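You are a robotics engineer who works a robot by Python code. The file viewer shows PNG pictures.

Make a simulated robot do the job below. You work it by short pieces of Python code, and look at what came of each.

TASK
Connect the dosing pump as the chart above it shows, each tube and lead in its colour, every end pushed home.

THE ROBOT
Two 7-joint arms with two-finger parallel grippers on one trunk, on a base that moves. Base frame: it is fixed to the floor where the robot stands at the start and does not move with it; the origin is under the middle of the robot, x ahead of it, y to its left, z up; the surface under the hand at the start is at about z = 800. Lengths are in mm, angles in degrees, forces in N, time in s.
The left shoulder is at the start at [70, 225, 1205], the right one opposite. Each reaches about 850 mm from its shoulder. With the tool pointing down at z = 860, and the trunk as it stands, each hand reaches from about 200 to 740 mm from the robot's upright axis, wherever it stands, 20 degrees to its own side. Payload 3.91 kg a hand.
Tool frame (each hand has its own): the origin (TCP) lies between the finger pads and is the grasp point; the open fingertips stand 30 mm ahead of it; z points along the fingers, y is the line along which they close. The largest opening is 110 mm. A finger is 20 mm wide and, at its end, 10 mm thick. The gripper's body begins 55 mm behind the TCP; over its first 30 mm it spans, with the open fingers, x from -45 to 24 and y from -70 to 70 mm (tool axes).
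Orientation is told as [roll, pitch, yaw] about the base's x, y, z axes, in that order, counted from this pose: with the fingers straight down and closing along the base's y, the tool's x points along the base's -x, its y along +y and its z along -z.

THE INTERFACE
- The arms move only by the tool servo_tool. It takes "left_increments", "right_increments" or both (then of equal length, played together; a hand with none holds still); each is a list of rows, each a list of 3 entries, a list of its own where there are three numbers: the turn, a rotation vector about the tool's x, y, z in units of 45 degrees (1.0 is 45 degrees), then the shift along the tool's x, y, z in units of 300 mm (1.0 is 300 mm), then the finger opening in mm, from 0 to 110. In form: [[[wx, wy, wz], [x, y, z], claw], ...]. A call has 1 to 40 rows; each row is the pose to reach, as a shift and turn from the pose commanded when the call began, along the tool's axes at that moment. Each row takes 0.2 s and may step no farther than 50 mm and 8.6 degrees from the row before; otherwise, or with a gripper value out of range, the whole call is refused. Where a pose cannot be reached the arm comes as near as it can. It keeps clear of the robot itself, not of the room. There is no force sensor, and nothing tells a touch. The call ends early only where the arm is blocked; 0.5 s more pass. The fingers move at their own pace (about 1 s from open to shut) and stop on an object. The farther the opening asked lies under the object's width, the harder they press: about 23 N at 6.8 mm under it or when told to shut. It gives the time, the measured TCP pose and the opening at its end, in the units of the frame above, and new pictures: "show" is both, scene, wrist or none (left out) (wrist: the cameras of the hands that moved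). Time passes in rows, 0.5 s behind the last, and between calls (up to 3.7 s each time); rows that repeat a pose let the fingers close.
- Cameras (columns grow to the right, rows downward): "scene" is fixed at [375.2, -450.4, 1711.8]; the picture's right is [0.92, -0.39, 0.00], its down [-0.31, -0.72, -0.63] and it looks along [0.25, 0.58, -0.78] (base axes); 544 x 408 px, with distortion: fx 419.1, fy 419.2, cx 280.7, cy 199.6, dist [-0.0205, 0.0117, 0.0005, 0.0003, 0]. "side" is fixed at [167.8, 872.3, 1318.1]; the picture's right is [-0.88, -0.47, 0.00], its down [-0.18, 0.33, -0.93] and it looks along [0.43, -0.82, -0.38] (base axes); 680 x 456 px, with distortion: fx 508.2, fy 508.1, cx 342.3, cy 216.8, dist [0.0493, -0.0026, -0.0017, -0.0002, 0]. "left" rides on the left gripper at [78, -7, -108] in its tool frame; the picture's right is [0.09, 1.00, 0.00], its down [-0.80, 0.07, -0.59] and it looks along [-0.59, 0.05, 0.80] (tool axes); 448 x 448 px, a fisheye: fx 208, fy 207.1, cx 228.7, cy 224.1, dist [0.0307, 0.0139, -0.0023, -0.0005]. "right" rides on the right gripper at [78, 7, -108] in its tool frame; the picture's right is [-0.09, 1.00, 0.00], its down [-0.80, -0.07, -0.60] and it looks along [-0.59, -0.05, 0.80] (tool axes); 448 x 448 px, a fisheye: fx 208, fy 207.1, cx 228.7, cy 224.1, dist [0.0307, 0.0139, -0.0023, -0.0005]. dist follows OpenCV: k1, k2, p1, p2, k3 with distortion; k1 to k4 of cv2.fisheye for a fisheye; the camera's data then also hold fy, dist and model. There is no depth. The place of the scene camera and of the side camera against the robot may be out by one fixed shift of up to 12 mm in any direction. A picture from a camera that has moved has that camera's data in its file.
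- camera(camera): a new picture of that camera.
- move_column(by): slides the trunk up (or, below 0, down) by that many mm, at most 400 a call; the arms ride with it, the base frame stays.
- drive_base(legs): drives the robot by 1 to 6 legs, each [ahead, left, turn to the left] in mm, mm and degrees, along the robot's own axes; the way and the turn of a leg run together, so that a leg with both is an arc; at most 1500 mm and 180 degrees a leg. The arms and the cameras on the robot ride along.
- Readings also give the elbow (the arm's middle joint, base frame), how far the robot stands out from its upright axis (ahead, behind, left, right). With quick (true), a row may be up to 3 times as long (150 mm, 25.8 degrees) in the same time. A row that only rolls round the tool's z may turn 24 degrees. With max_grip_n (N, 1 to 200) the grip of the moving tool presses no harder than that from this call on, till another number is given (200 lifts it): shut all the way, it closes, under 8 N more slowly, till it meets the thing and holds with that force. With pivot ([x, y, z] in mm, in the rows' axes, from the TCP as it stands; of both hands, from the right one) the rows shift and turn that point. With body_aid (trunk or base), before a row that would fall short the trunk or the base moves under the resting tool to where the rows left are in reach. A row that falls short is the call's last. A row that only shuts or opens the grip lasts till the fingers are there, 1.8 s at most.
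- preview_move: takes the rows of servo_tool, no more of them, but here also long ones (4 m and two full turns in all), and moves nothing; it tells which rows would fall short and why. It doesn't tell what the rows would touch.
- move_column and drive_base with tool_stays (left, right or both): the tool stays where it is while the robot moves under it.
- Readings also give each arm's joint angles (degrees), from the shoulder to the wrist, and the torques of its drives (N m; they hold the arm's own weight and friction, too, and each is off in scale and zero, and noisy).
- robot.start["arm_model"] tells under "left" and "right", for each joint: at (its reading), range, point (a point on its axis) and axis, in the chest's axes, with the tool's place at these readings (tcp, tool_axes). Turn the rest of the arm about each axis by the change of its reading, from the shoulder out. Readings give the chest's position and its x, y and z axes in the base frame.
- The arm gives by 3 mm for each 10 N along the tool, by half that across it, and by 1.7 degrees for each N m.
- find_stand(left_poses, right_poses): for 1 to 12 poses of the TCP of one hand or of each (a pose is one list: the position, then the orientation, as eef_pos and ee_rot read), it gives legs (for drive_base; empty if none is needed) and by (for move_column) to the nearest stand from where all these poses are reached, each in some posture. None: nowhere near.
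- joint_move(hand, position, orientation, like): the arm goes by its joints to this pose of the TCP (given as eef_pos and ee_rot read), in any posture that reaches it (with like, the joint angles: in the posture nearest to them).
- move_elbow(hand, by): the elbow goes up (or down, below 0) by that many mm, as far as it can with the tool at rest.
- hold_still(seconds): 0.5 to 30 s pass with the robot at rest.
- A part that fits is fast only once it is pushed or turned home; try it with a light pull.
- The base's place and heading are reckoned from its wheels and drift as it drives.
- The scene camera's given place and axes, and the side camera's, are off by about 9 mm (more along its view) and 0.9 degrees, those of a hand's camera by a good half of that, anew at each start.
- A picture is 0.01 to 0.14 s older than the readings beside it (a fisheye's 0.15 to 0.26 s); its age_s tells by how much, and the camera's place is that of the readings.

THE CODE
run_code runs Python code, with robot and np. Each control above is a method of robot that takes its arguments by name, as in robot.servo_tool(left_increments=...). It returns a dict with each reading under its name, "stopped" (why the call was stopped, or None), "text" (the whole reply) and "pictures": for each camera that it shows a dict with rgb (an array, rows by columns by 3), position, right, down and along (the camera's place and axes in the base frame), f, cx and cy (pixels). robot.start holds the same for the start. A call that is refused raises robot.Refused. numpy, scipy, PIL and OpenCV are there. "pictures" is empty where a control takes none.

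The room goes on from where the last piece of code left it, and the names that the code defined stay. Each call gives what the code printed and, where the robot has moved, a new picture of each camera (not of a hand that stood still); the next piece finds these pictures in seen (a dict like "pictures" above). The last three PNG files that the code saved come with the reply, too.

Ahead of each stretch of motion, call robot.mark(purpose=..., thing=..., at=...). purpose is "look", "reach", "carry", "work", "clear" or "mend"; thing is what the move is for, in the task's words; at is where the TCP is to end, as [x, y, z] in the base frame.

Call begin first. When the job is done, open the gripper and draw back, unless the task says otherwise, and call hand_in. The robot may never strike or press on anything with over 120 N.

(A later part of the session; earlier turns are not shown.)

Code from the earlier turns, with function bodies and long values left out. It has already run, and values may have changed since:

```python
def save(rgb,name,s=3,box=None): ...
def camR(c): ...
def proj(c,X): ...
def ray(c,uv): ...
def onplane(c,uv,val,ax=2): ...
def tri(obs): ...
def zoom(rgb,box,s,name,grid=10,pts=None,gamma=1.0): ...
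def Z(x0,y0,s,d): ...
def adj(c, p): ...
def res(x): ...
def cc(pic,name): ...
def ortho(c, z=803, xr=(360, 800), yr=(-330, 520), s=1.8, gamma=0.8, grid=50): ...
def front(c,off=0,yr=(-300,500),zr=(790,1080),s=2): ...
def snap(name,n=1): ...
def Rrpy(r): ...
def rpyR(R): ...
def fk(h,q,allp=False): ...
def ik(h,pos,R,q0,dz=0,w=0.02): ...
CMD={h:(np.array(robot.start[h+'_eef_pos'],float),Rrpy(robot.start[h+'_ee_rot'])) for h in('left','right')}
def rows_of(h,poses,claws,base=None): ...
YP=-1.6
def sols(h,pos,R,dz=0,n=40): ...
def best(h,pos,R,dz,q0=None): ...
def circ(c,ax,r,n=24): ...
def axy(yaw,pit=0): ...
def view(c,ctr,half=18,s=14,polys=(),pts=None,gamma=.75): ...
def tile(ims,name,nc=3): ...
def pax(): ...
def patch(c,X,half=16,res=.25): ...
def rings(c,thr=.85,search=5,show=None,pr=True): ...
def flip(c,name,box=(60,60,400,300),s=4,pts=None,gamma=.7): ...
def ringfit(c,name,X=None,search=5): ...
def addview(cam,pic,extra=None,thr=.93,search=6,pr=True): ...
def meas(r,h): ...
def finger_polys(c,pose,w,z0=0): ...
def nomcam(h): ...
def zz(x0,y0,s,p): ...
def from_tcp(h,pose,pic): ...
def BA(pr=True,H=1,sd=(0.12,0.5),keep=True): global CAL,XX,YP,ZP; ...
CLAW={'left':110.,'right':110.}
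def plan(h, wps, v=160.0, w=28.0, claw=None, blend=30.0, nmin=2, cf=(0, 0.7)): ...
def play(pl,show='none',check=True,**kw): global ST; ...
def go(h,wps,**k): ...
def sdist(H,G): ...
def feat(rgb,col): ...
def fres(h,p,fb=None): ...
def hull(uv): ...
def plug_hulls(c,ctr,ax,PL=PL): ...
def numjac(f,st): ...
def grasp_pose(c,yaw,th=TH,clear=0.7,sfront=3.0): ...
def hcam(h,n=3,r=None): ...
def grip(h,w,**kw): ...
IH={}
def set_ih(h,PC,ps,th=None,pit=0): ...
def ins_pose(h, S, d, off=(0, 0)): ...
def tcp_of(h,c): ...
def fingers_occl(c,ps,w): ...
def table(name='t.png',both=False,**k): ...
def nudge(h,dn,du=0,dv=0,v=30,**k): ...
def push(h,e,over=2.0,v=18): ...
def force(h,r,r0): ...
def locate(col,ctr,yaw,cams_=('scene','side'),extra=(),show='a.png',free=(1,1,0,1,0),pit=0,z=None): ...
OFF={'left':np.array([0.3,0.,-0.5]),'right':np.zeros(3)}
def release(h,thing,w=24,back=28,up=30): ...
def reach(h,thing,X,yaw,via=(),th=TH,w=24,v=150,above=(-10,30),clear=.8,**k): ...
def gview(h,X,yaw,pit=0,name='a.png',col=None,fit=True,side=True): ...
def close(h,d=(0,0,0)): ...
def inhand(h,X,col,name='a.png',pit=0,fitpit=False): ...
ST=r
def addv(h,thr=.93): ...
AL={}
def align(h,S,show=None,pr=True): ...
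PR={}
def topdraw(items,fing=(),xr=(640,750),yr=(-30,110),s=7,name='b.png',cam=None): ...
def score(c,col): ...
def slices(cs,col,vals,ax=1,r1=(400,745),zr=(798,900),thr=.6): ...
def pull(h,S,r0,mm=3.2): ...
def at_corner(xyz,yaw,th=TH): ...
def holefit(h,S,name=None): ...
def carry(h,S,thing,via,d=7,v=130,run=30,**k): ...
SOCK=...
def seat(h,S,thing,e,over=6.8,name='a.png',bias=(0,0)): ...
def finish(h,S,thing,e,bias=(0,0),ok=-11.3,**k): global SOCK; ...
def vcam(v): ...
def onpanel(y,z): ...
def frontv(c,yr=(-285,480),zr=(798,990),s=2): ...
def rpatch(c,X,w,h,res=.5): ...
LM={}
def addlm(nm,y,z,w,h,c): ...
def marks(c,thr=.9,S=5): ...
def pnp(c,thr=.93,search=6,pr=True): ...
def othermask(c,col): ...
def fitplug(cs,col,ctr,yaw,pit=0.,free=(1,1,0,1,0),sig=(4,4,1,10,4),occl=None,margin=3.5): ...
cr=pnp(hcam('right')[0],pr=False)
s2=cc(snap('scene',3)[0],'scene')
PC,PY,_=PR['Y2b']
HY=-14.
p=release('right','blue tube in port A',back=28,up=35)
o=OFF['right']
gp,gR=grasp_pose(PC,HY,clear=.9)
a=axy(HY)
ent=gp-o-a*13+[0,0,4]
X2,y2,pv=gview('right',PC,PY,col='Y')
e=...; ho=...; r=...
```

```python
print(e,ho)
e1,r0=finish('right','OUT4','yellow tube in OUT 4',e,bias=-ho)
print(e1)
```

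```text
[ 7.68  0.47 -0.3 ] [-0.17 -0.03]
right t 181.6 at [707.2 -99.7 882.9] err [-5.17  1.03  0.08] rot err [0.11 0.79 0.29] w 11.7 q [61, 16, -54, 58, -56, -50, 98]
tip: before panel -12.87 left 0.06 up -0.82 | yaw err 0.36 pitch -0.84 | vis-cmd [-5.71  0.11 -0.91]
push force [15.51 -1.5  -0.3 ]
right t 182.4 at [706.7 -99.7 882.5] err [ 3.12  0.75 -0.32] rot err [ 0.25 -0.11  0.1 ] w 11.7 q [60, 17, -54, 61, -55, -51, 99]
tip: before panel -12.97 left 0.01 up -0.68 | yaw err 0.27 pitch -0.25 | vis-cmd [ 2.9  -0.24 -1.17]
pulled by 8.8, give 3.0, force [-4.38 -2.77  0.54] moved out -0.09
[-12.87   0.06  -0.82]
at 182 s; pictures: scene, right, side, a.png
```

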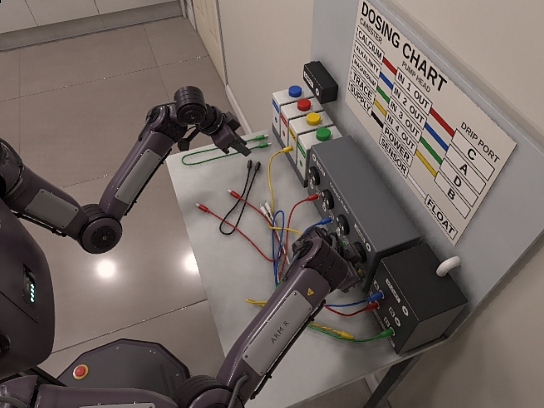

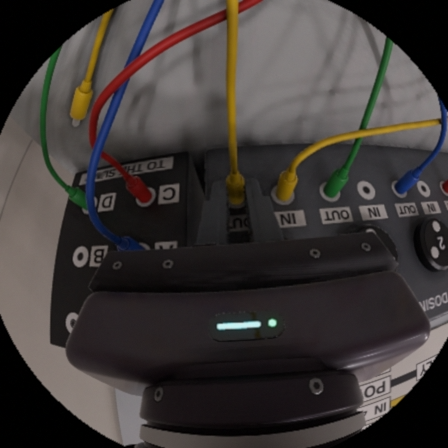

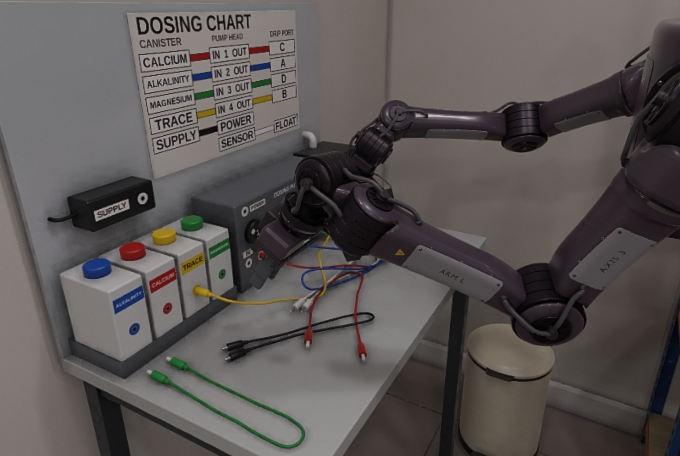

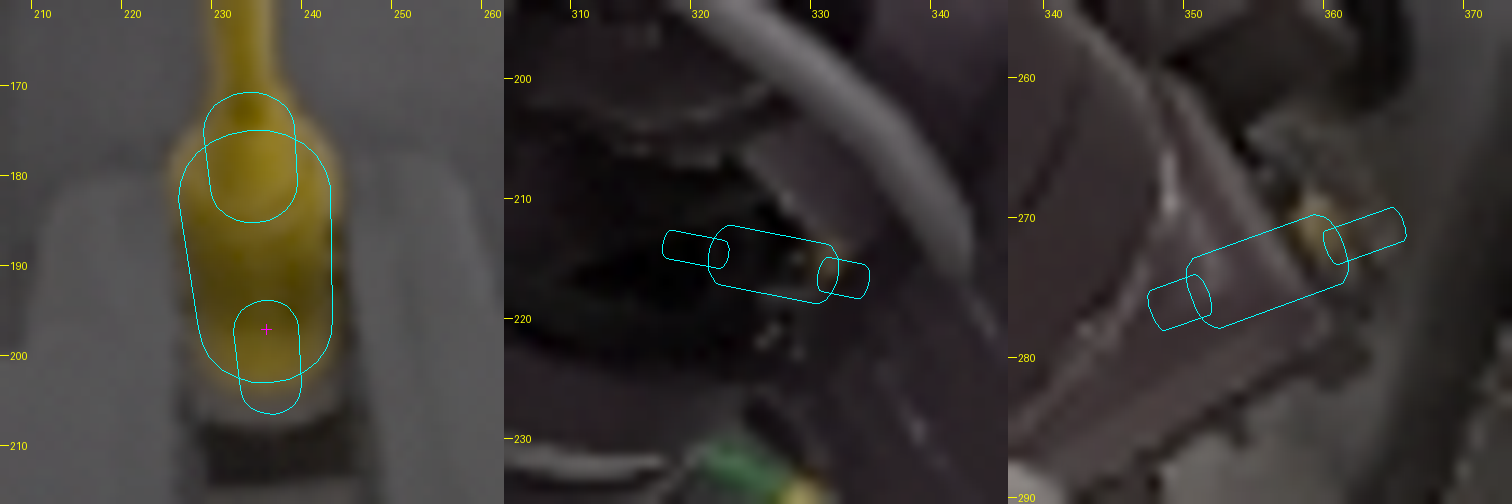

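```python
import inspect
names='Rrpy rpyR axy pax fk ik best sols plan play go nudge grip at_corner grasp_pose release reach gview close inhand set_ih ins_pose carry align holefit seat pull finish force snap cc hcam pnp tcp_of rings proj ray onplane tri fitplug locate slices table topdraw view tile zoom flip frontv finger_polys plug_hulls fingers_occl'.split()
print(SOCK,LM,OFF,IH,CMD,CLAW)
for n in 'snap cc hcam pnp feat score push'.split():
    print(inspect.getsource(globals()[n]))
table('t.png',xr=(380,780))
c,ps,pic=hcam('right'); c=pnp(c); cr=c
flip(c,'b.png',(20,0,330,300),4)
```

```text
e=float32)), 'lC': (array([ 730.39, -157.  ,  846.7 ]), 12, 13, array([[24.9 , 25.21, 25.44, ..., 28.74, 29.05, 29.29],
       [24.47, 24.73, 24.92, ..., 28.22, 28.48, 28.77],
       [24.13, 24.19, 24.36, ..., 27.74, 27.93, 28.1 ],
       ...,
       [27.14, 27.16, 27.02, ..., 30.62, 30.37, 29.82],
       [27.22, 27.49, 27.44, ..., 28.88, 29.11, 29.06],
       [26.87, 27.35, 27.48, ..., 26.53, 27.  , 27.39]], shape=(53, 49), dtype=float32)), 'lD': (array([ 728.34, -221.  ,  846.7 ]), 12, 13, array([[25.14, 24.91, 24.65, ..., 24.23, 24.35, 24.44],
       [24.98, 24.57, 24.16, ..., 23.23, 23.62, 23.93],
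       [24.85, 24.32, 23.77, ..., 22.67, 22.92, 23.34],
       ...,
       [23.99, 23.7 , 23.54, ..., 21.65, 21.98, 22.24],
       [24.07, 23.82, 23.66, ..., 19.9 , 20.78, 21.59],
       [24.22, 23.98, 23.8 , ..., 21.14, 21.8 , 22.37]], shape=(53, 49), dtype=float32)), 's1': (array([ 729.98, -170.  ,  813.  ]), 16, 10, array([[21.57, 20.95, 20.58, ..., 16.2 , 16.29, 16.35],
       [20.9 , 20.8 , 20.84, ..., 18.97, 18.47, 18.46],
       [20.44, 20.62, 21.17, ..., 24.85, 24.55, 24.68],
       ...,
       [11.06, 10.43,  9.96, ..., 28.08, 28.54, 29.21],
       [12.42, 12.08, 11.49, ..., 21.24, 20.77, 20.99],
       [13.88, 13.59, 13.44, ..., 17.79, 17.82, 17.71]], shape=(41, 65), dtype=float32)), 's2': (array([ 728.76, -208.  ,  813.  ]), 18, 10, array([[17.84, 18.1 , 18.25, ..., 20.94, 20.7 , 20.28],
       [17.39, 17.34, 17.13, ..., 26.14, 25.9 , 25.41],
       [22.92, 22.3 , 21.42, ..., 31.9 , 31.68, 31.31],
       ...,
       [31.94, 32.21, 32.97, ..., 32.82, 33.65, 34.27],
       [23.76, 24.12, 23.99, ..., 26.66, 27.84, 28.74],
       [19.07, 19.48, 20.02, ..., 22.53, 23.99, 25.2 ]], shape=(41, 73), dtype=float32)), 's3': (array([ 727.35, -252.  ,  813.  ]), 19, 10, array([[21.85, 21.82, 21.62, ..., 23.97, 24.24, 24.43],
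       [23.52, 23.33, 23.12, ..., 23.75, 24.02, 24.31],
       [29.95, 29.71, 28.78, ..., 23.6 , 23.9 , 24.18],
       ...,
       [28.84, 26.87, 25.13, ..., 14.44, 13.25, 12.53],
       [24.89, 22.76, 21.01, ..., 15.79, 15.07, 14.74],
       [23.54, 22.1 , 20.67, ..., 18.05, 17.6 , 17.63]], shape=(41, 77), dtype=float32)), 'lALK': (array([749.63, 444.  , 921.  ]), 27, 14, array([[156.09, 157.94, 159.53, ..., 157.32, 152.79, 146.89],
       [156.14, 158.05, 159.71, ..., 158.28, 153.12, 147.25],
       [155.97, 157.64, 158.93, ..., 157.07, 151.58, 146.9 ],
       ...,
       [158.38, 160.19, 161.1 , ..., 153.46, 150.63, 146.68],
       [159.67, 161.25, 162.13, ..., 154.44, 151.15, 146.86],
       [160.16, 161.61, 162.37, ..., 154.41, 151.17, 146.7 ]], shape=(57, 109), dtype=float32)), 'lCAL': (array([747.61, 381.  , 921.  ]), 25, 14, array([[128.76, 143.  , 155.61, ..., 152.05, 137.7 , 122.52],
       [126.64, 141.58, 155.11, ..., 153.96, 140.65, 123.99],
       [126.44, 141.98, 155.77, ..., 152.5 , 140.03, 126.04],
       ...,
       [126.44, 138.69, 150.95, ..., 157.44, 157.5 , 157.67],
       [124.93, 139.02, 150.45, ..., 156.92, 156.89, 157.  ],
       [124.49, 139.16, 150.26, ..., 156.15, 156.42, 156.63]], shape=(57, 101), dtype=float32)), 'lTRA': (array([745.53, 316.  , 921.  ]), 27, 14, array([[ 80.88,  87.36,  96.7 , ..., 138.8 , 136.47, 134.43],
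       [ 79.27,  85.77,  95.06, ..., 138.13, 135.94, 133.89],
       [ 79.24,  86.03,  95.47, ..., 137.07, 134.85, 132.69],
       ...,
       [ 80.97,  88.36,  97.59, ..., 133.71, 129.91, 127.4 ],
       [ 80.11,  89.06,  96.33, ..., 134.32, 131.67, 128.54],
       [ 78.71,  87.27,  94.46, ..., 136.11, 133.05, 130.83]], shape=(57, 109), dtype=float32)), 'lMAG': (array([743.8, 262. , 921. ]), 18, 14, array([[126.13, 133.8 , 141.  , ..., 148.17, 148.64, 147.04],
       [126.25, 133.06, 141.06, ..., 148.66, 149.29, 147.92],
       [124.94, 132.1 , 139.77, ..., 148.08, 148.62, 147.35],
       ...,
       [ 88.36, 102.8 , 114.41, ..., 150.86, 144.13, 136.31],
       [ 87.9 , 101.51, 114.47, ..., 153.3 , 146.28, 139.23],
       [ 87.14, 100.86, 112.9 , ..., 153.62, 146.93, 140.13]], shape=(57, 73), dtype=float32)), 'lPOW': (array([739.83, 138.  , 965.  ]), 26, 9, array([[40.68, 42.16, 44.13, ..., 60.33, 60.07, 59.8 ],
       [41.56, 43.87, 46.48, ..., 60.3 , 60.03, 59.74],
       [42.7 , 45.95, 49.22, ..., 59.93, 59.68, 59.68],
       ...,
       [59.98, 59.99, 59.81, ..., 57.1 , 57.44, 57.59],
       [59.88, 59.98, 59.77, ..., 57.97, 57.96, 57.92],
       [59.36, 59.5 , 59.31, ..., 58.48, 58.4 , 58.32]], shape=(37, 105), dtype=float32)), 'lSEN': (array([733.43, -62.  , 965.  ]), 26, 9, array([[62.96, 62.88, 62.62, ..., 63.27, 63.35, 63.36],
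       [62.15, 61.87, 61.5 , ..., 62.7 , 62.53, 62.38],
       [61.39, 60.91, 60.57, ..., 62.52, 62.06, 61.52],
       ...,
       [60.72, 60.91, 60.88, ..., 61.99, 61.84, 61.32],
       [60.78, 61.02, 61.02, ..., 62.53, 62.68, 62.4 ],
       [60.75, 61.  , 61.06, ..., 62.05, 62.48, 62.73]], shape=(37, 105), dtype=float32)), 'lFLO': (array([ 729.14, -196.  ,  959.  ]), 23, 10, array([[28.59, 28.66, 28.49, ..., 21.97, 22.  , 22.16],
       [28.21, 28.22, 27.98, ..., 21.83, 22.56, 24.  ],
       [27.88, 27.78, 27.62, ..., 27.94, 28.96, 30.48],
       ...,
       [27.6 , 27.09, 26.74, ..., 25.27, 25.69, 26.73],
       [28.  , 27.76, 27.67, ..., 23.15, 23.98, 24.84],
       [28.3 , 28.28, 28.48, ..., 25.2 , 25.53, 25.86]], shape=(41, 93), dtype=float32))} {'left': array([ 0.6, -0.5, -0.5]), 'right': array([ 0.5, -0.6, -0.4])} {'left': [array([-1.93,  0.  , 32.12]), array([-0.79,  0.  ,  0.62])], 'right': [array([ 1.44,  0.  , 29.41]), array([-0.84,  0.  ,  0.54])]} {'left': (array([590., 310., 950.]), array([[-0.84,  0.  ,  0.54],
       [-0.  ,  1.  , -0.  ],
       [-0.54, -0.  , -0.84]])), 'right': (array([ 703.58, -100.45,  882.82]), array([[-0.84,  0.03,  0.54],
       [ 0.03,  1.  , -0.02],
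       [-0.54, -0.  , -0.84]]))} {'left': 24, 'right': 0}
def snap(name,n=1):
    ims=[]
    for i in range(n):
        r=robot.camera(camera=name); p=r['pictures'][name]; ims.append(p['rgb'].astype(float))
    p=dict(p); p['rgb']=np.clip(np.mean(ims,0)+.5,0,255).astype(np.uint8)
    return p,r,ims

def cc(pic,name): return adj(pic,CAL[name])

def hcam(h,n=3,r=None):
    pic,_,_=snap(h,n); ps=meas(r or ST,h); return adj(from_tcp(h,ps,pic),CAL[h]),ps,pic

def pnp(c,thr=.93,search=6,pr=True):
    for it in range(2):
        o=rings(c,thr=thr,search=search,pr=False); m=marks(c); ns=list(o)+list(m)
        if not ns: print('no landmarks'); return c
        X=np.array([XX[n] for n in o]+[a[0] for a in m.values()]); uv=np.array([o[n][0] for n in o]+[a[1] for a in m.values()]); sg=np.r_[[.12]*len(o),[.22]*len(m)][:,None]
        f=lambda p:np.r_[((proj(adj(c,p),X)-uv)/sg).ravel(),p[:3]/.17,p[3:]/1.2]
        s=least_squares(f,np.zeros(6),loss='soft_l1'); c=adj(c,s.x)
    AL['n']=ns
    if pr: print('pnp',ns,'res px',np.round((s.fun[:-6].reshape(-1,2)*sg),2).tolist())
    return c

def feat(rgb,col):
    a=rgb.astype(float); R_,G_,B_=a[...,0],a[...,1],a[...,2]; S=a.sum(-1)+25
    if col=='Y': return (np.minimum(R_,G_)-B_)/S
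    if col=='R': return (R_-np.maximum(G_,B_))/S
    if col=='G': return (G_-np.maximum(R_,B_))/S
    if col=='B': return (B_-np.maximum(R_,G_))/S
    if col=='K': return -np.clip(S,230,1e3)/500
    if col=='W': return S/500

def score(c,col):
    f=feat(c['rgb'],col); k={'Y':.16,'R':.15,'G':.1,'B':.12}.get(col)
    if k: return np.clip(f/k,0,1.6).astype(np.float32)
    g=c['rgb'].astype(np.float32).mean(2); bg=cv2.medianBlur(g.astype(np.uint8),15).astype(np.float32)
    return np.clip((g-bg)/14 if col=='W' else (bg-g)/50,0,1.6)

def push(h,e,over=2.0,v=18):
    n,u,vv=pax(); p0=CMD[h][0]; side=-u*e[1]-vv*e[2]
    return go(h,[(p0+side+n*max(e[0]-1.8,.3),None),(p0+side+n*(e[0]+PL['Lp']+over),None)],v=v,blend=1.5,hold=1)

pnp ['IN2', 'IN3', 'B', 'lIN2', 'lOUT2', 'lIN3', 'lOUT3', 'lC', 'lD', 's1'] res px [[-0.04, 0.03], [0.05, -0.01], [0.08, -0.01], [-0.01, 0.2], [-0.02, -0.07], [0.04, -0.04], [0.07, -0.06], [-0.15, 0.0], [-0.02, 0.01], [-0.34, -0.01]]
at 182 s; pictures: t.png, b.png
```

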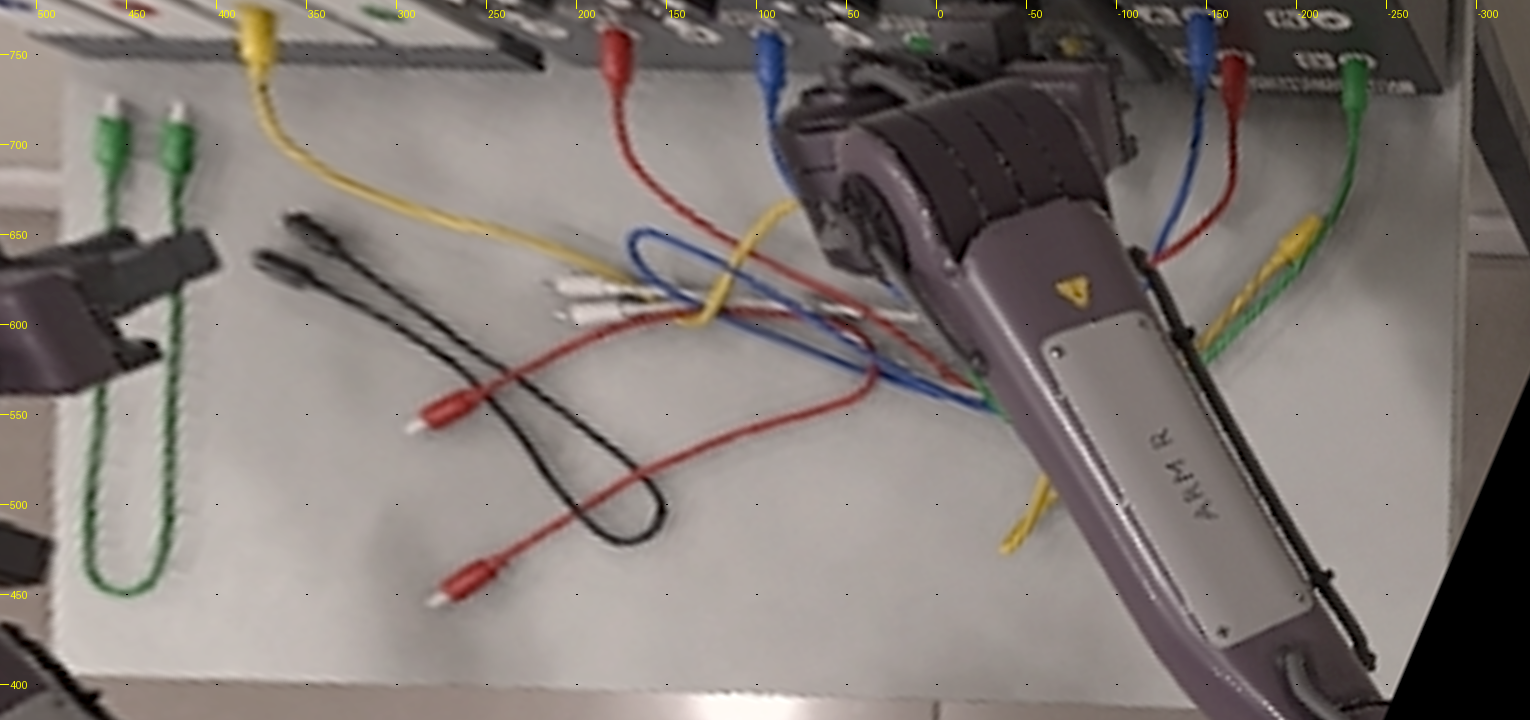

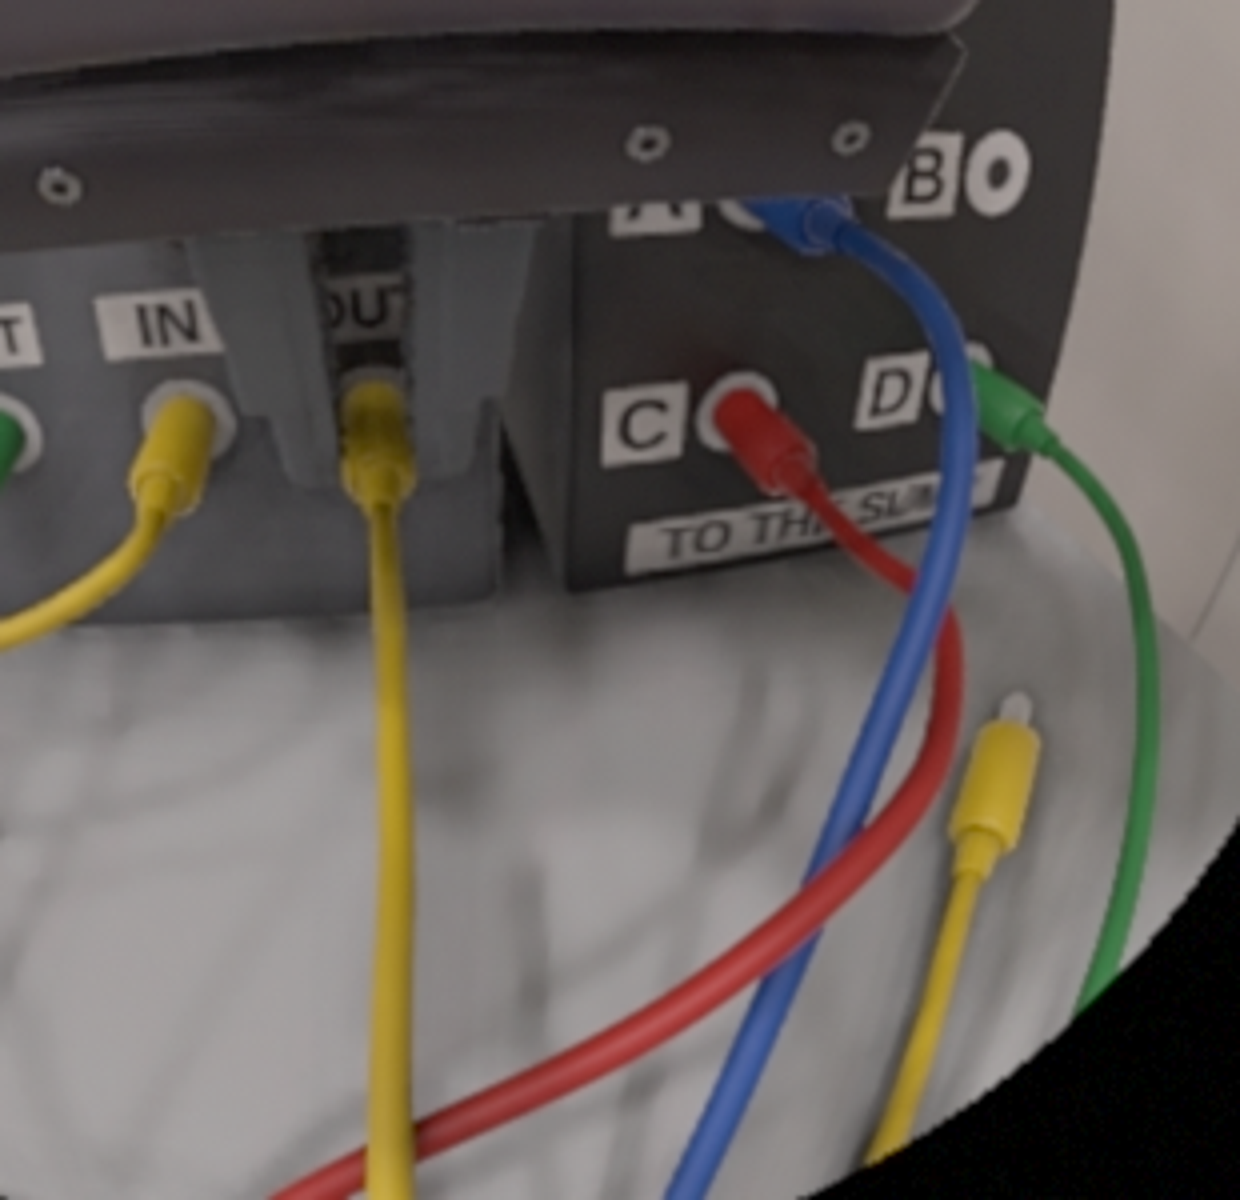

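```python
X,yw,pt=locate('Y',(645,-201),-45,cams_=('scene',),extra=[cr])
sc=cc(snap('scene',2)[0],'scene')
for col in 'GRBY':
    slices([sc,cr],col,[600,615,630,645,660,675,690],ax=0,r1=(-280,-110),zr=(798,910))
topdraw([(X,yw)],[(X,yw,18)],xr=(560,740),yr=(-290,-100),s=5)
```

```text
plug [ 647.84 -205.5   805.41] yaw -48.1 pitch 0.0 err 0.34
G {600: [(-179, 826)], 615: [(-199, 828)], 630: [(-214, 831)], 645: [(-226, 836)], 660: [(-236, 841)], 675: [(-241, 845)], 690: [(-243, 846)]}
R {600: [(-114, 896), (-124, 903), (-122, 905)], 615: [(-136, 858), (-137, 860), (-138, 863), (-139, 865), (-148, 875), (-140, 868), (-138, 871), (-141, 872)], 630: [(-151, 842), (-157, 856)], 645: [(-201, 801), (-199, 807), (-205, 807), (-172, 854)], 660: [], 675: [(-179, 849)], 690: [(-179, 848)]}
B {600: [], 615: [], 630: [(-148, 863)], 645: [(-163, 879)], 660: [(-172, 891)], 675: [(-177, 896)], 690: [(-179, 897)]}
Y {600: [(-158, 803)], 615: [(-172, 804)], 630: [(-187, 807)], 645: [(-203, 808)], 660: [(-212, 801)], 675: [], 690: []}
at 182 s; pictures: a.png, b.png
```

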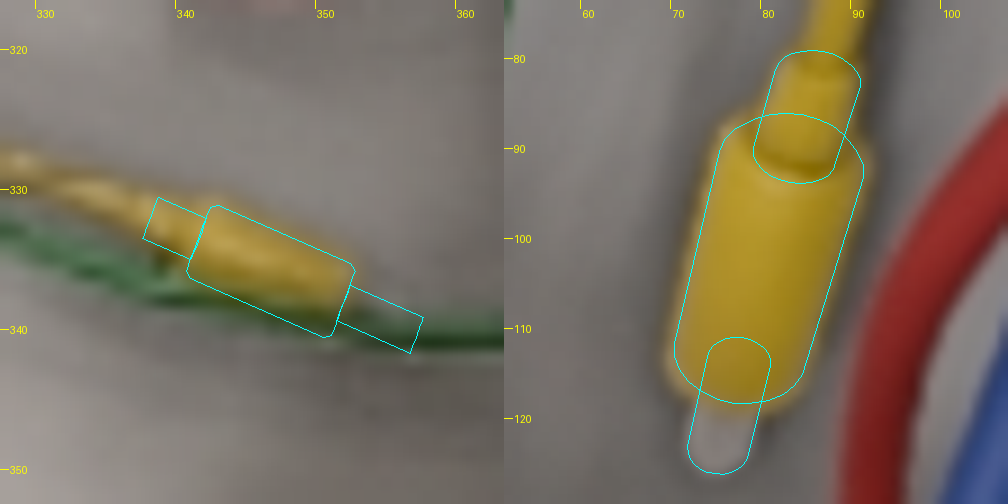

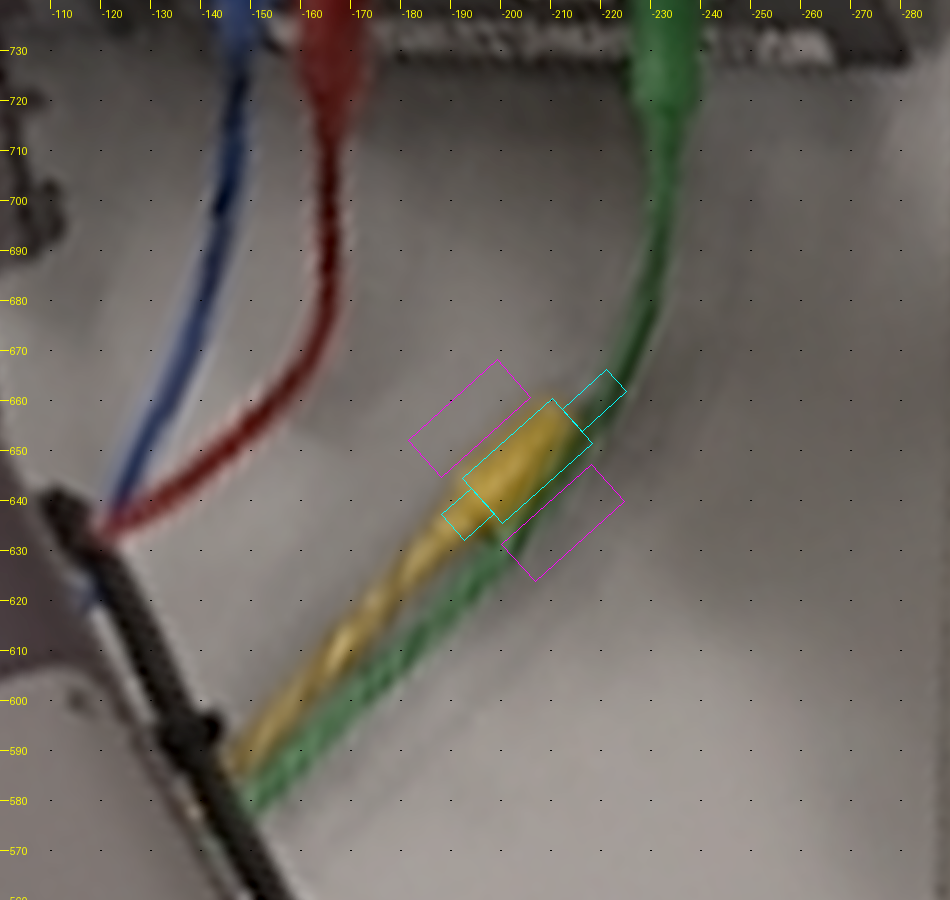

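```python
p1=release('right','yellow tube in OUT 4',back=30,up=35)
a=axy(yw); l=np.array([-a[1],a[0],0])
v2=at_corner(np.r_[(X-a*46+l*10)[:2],900],yw+3)
r=reach('right','yellow tube, end for B',X,yw,via=[(p1,None),v2],w=17,above=(-30,50),v=140)
X2,y2,pv=gview('right',X,yw,col='Y')
```

```text
right t 183.4 at [ 702.9 -101.4  882.2] err [-0.68 -0.95 -0.62] rot err [-0.16  0.2   0.12] w 23.3 q [60, 17, -54, 62, -56, -52, 99]
right t 187.3 at [ 637.7 -191.1  835. ] err [0.85 2.09 3.78] rot err [ 0.2  -0.38  0.  ] w 17.4 q [43, 16, -37, 68, -53, -86, 126]
vis-cmd [1.18 1.43 2.64] | tip over table 3.87 | plug centre ahead of tip 24.8, left -3.7, yaw diff 3.4 | moved [  9.42 -13.18   0.  ]
at 188 s; pictures: scene, right, side, a.png
```

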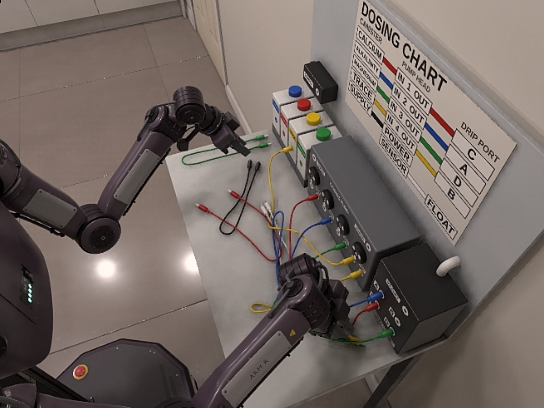

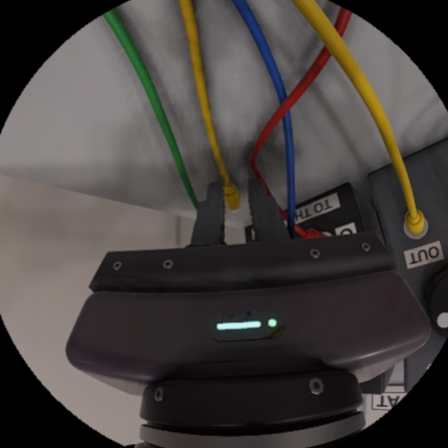

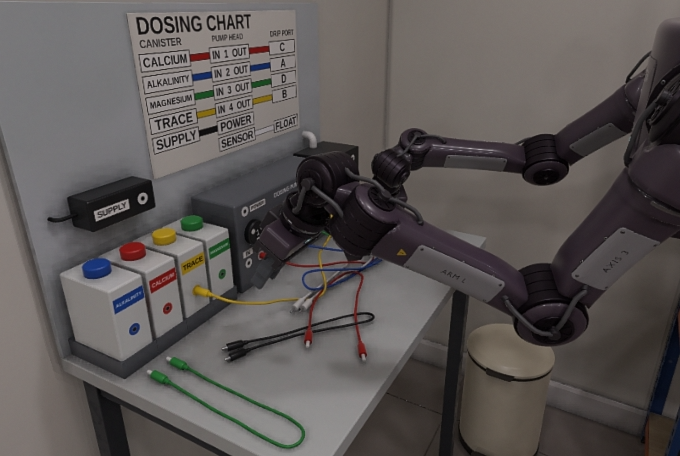

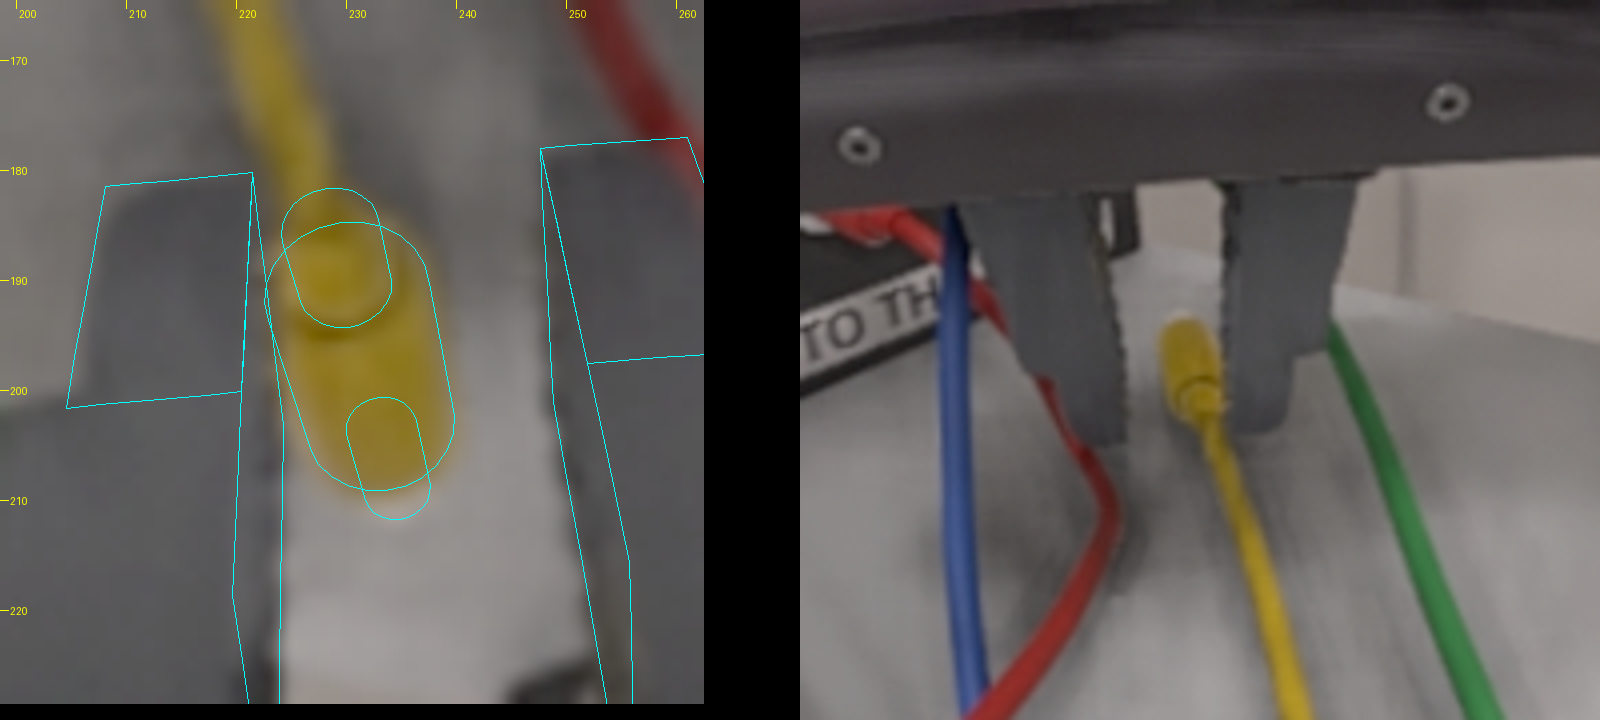

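```python
c,ps,pic=hcam('right'); c=pnp(c); cr=c
flip(c,'b.png',(160,0,440,280),4)
sc=cc(snap('scene',3)[0],'scene'); sd=cc(snap('side',3)[0],'side')
tile([zoom(sc['rgb'],(290,260,410,360),7,None,gamma=.7),zoom(sd['rgb'],(290,220,410,320),7,None,gamma=.7)],'a.png',2)
print(ST['right_joint torques']); print(pv)
```

```text
pnp ['lOUT4', 's1'] res px [[0.02, -0.05], [-0.02, 0.06]]
[16.12, 1.26, 4.19, 3.69, 0.29, -0.57, -0.14]
(array([ 638.03, -191.75,  833.86]), array([[-0.56,  0.74,  0.37],
       [ 0.62,  0.67, -0.41],
       [-0.55,  0.  , -0.84]]))
at 188 s; pictures: b.png, a.png
```

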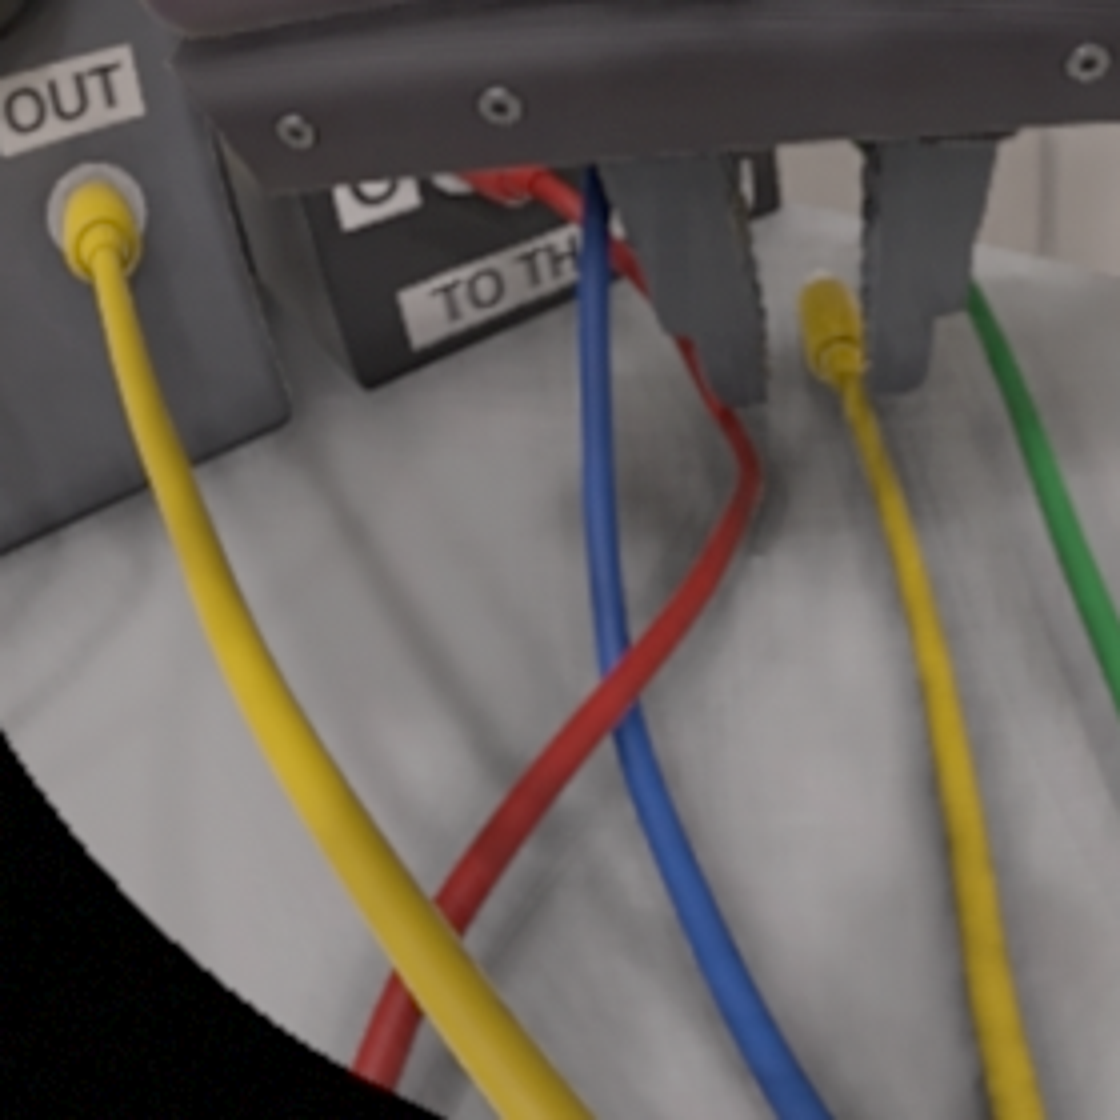

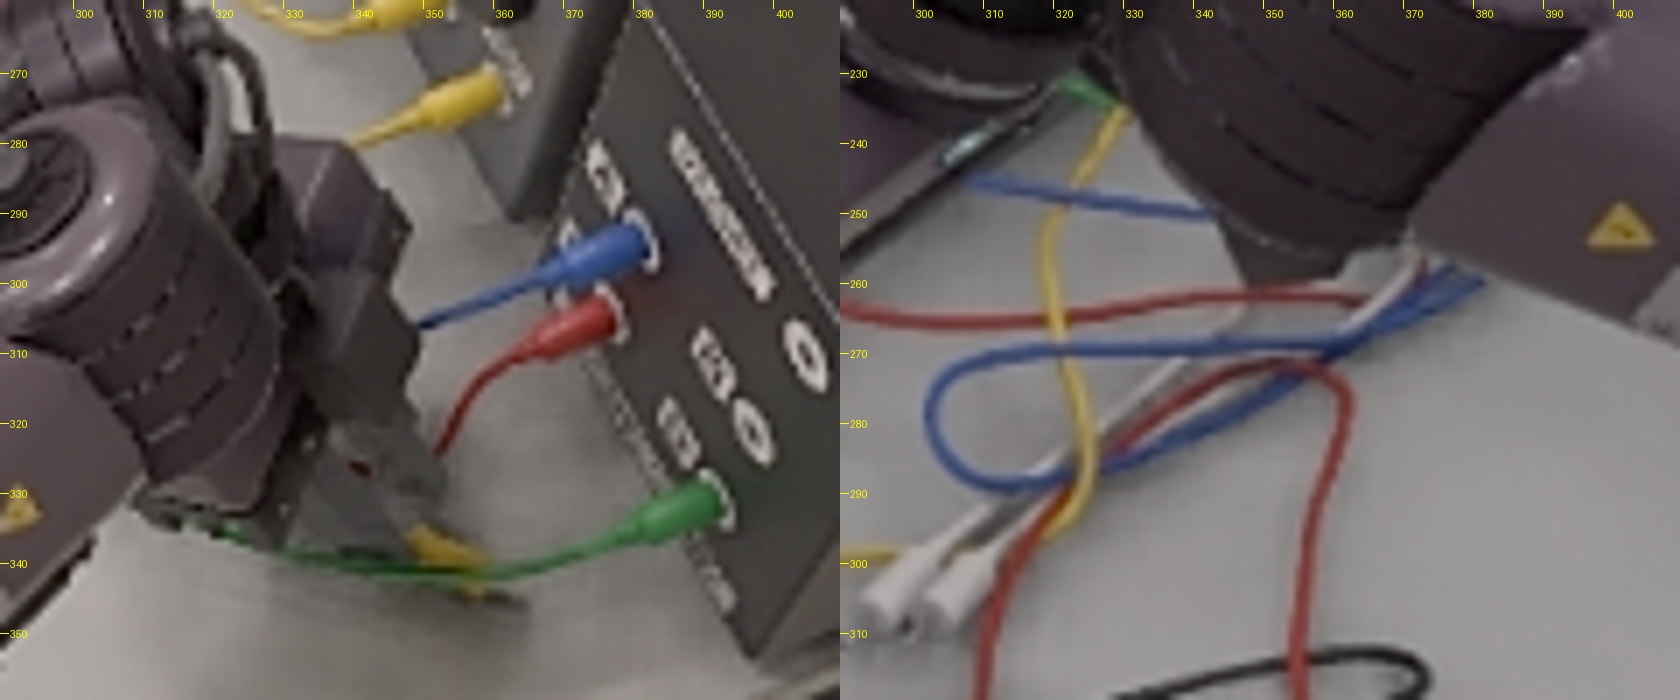

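```python
yw=rpyR(CMD['right'][1])[2]; a=axy(yw); l=np.array([-a[1],a[0],0]); p=CMD['right'][0]; z=np.array([0,0,1.])
q1=p+z*18; q2=p+z*19-l*14+a*12
robot.mark(purpose='mend',thing='free the red tube from under the finger',at=[float(x) for x in q2])
r=go('right',[(q1,None),(q2,None)],v=50,blend=6)
c,ps,pic=hcam('right'); c=pnp(c); cr=c
flip(c,'b.png',(140,0,420,280),4)
```

```text
right t 188.9 at [ 633.9 -210.5  850.2] err [-0.53  0.97 -0.02] rot err [ 0.06 -0.06 -0.21] w 17.5 q [41, 16, -31, 71, -58, -89, 126]
pnp ['lC'] res px [[-0.0, -0.0]]
at 189 s; pictures: scene, right, side, b.png
```

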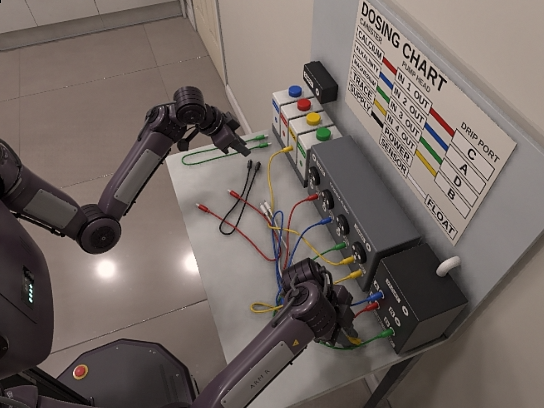

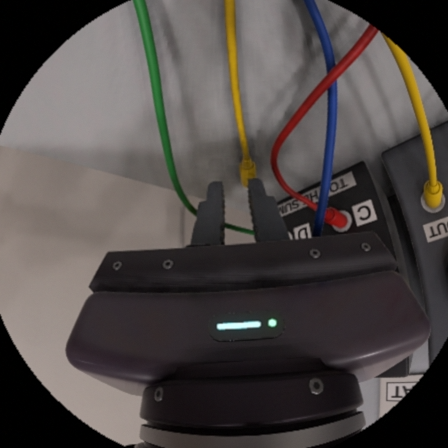

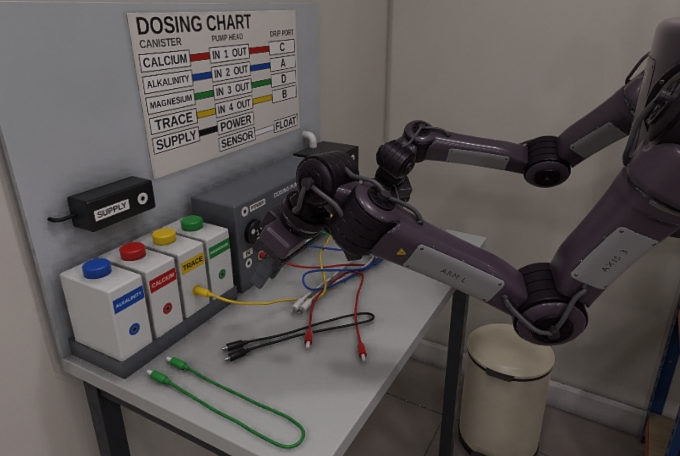

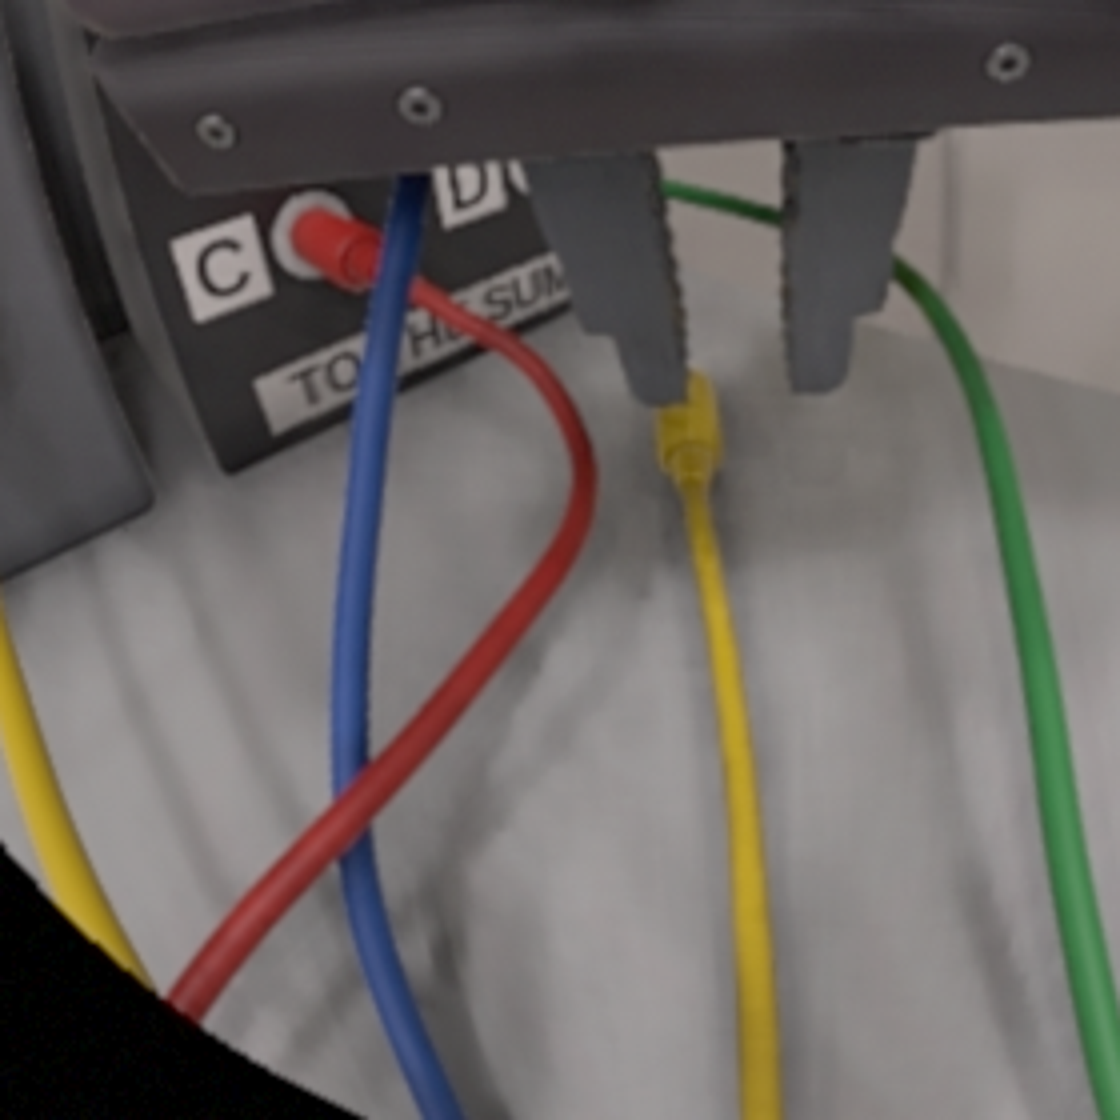

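```python
pv=tcp_of('right',cr); sc=cc(snap('scene',2)[0],'scene')
X,yw,pt,e_=fitplug([cr,sc],'Y',X2,y2,0,free=(1,1,0,1,0),sig=(6,6,4,15,12),occl=[fingers_occl(cr,pv,17.5),None])
print(X,yw,e_,pv[0]-CMD['right'][0])
tile([view(c,X,half=18 if c['model']!='fisheye' else 28,s=14 if c['model']!='fisheye' else 9,polys=plug_hulls(c,X,axy(yw,pt))) for c in (cr,sc)],'a.png',3)
gp,gR=grasp_pose(X,yw); print(gp-CMD['right'][0],(gp-CMD['right'][0])@a,(gp-CMD['right'][0])@l)
```

```text
[ 657.3  -220.16  805.41] -44.00479895447419 0.4413976262458976 [-0.91  0.77 -0.92]
[ 11.56   2.23 -19.5 ] 6.052829602666938 10.098254352635223
at 189 s; pictures: a.png
```

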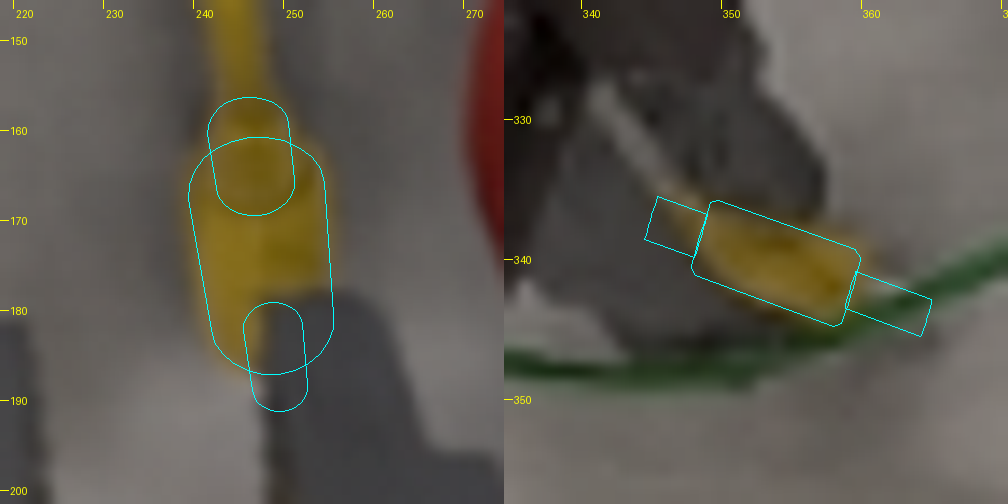

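```python
OFF['right']=np.array([-.3,.4,-.6])
r=reach('right','yellow tube, end for B',X,yw,w=19,above=(-4,14),v=45)
X2,y2,pv=gview('right',X,yw,col='Y')
```

```text
right t 190.3 at [ 645.  -209.1  830.3] err [-1.29  0.53 -1.12] rot err [-0.06  0.06 -0.15] w 18.6 q [44, 19, -39, 68, -54, -80, 124]
no landmarks
vis-cmd [-1.29  0.53 -1.12] | tip over table 0.28 | plug centre ahead of tip 6.1, left 1.4, yaw diff -1.5 | moved [-1.27  2.28  0.  ]
at 190 s; pictures: scene, right, side, a.png
```

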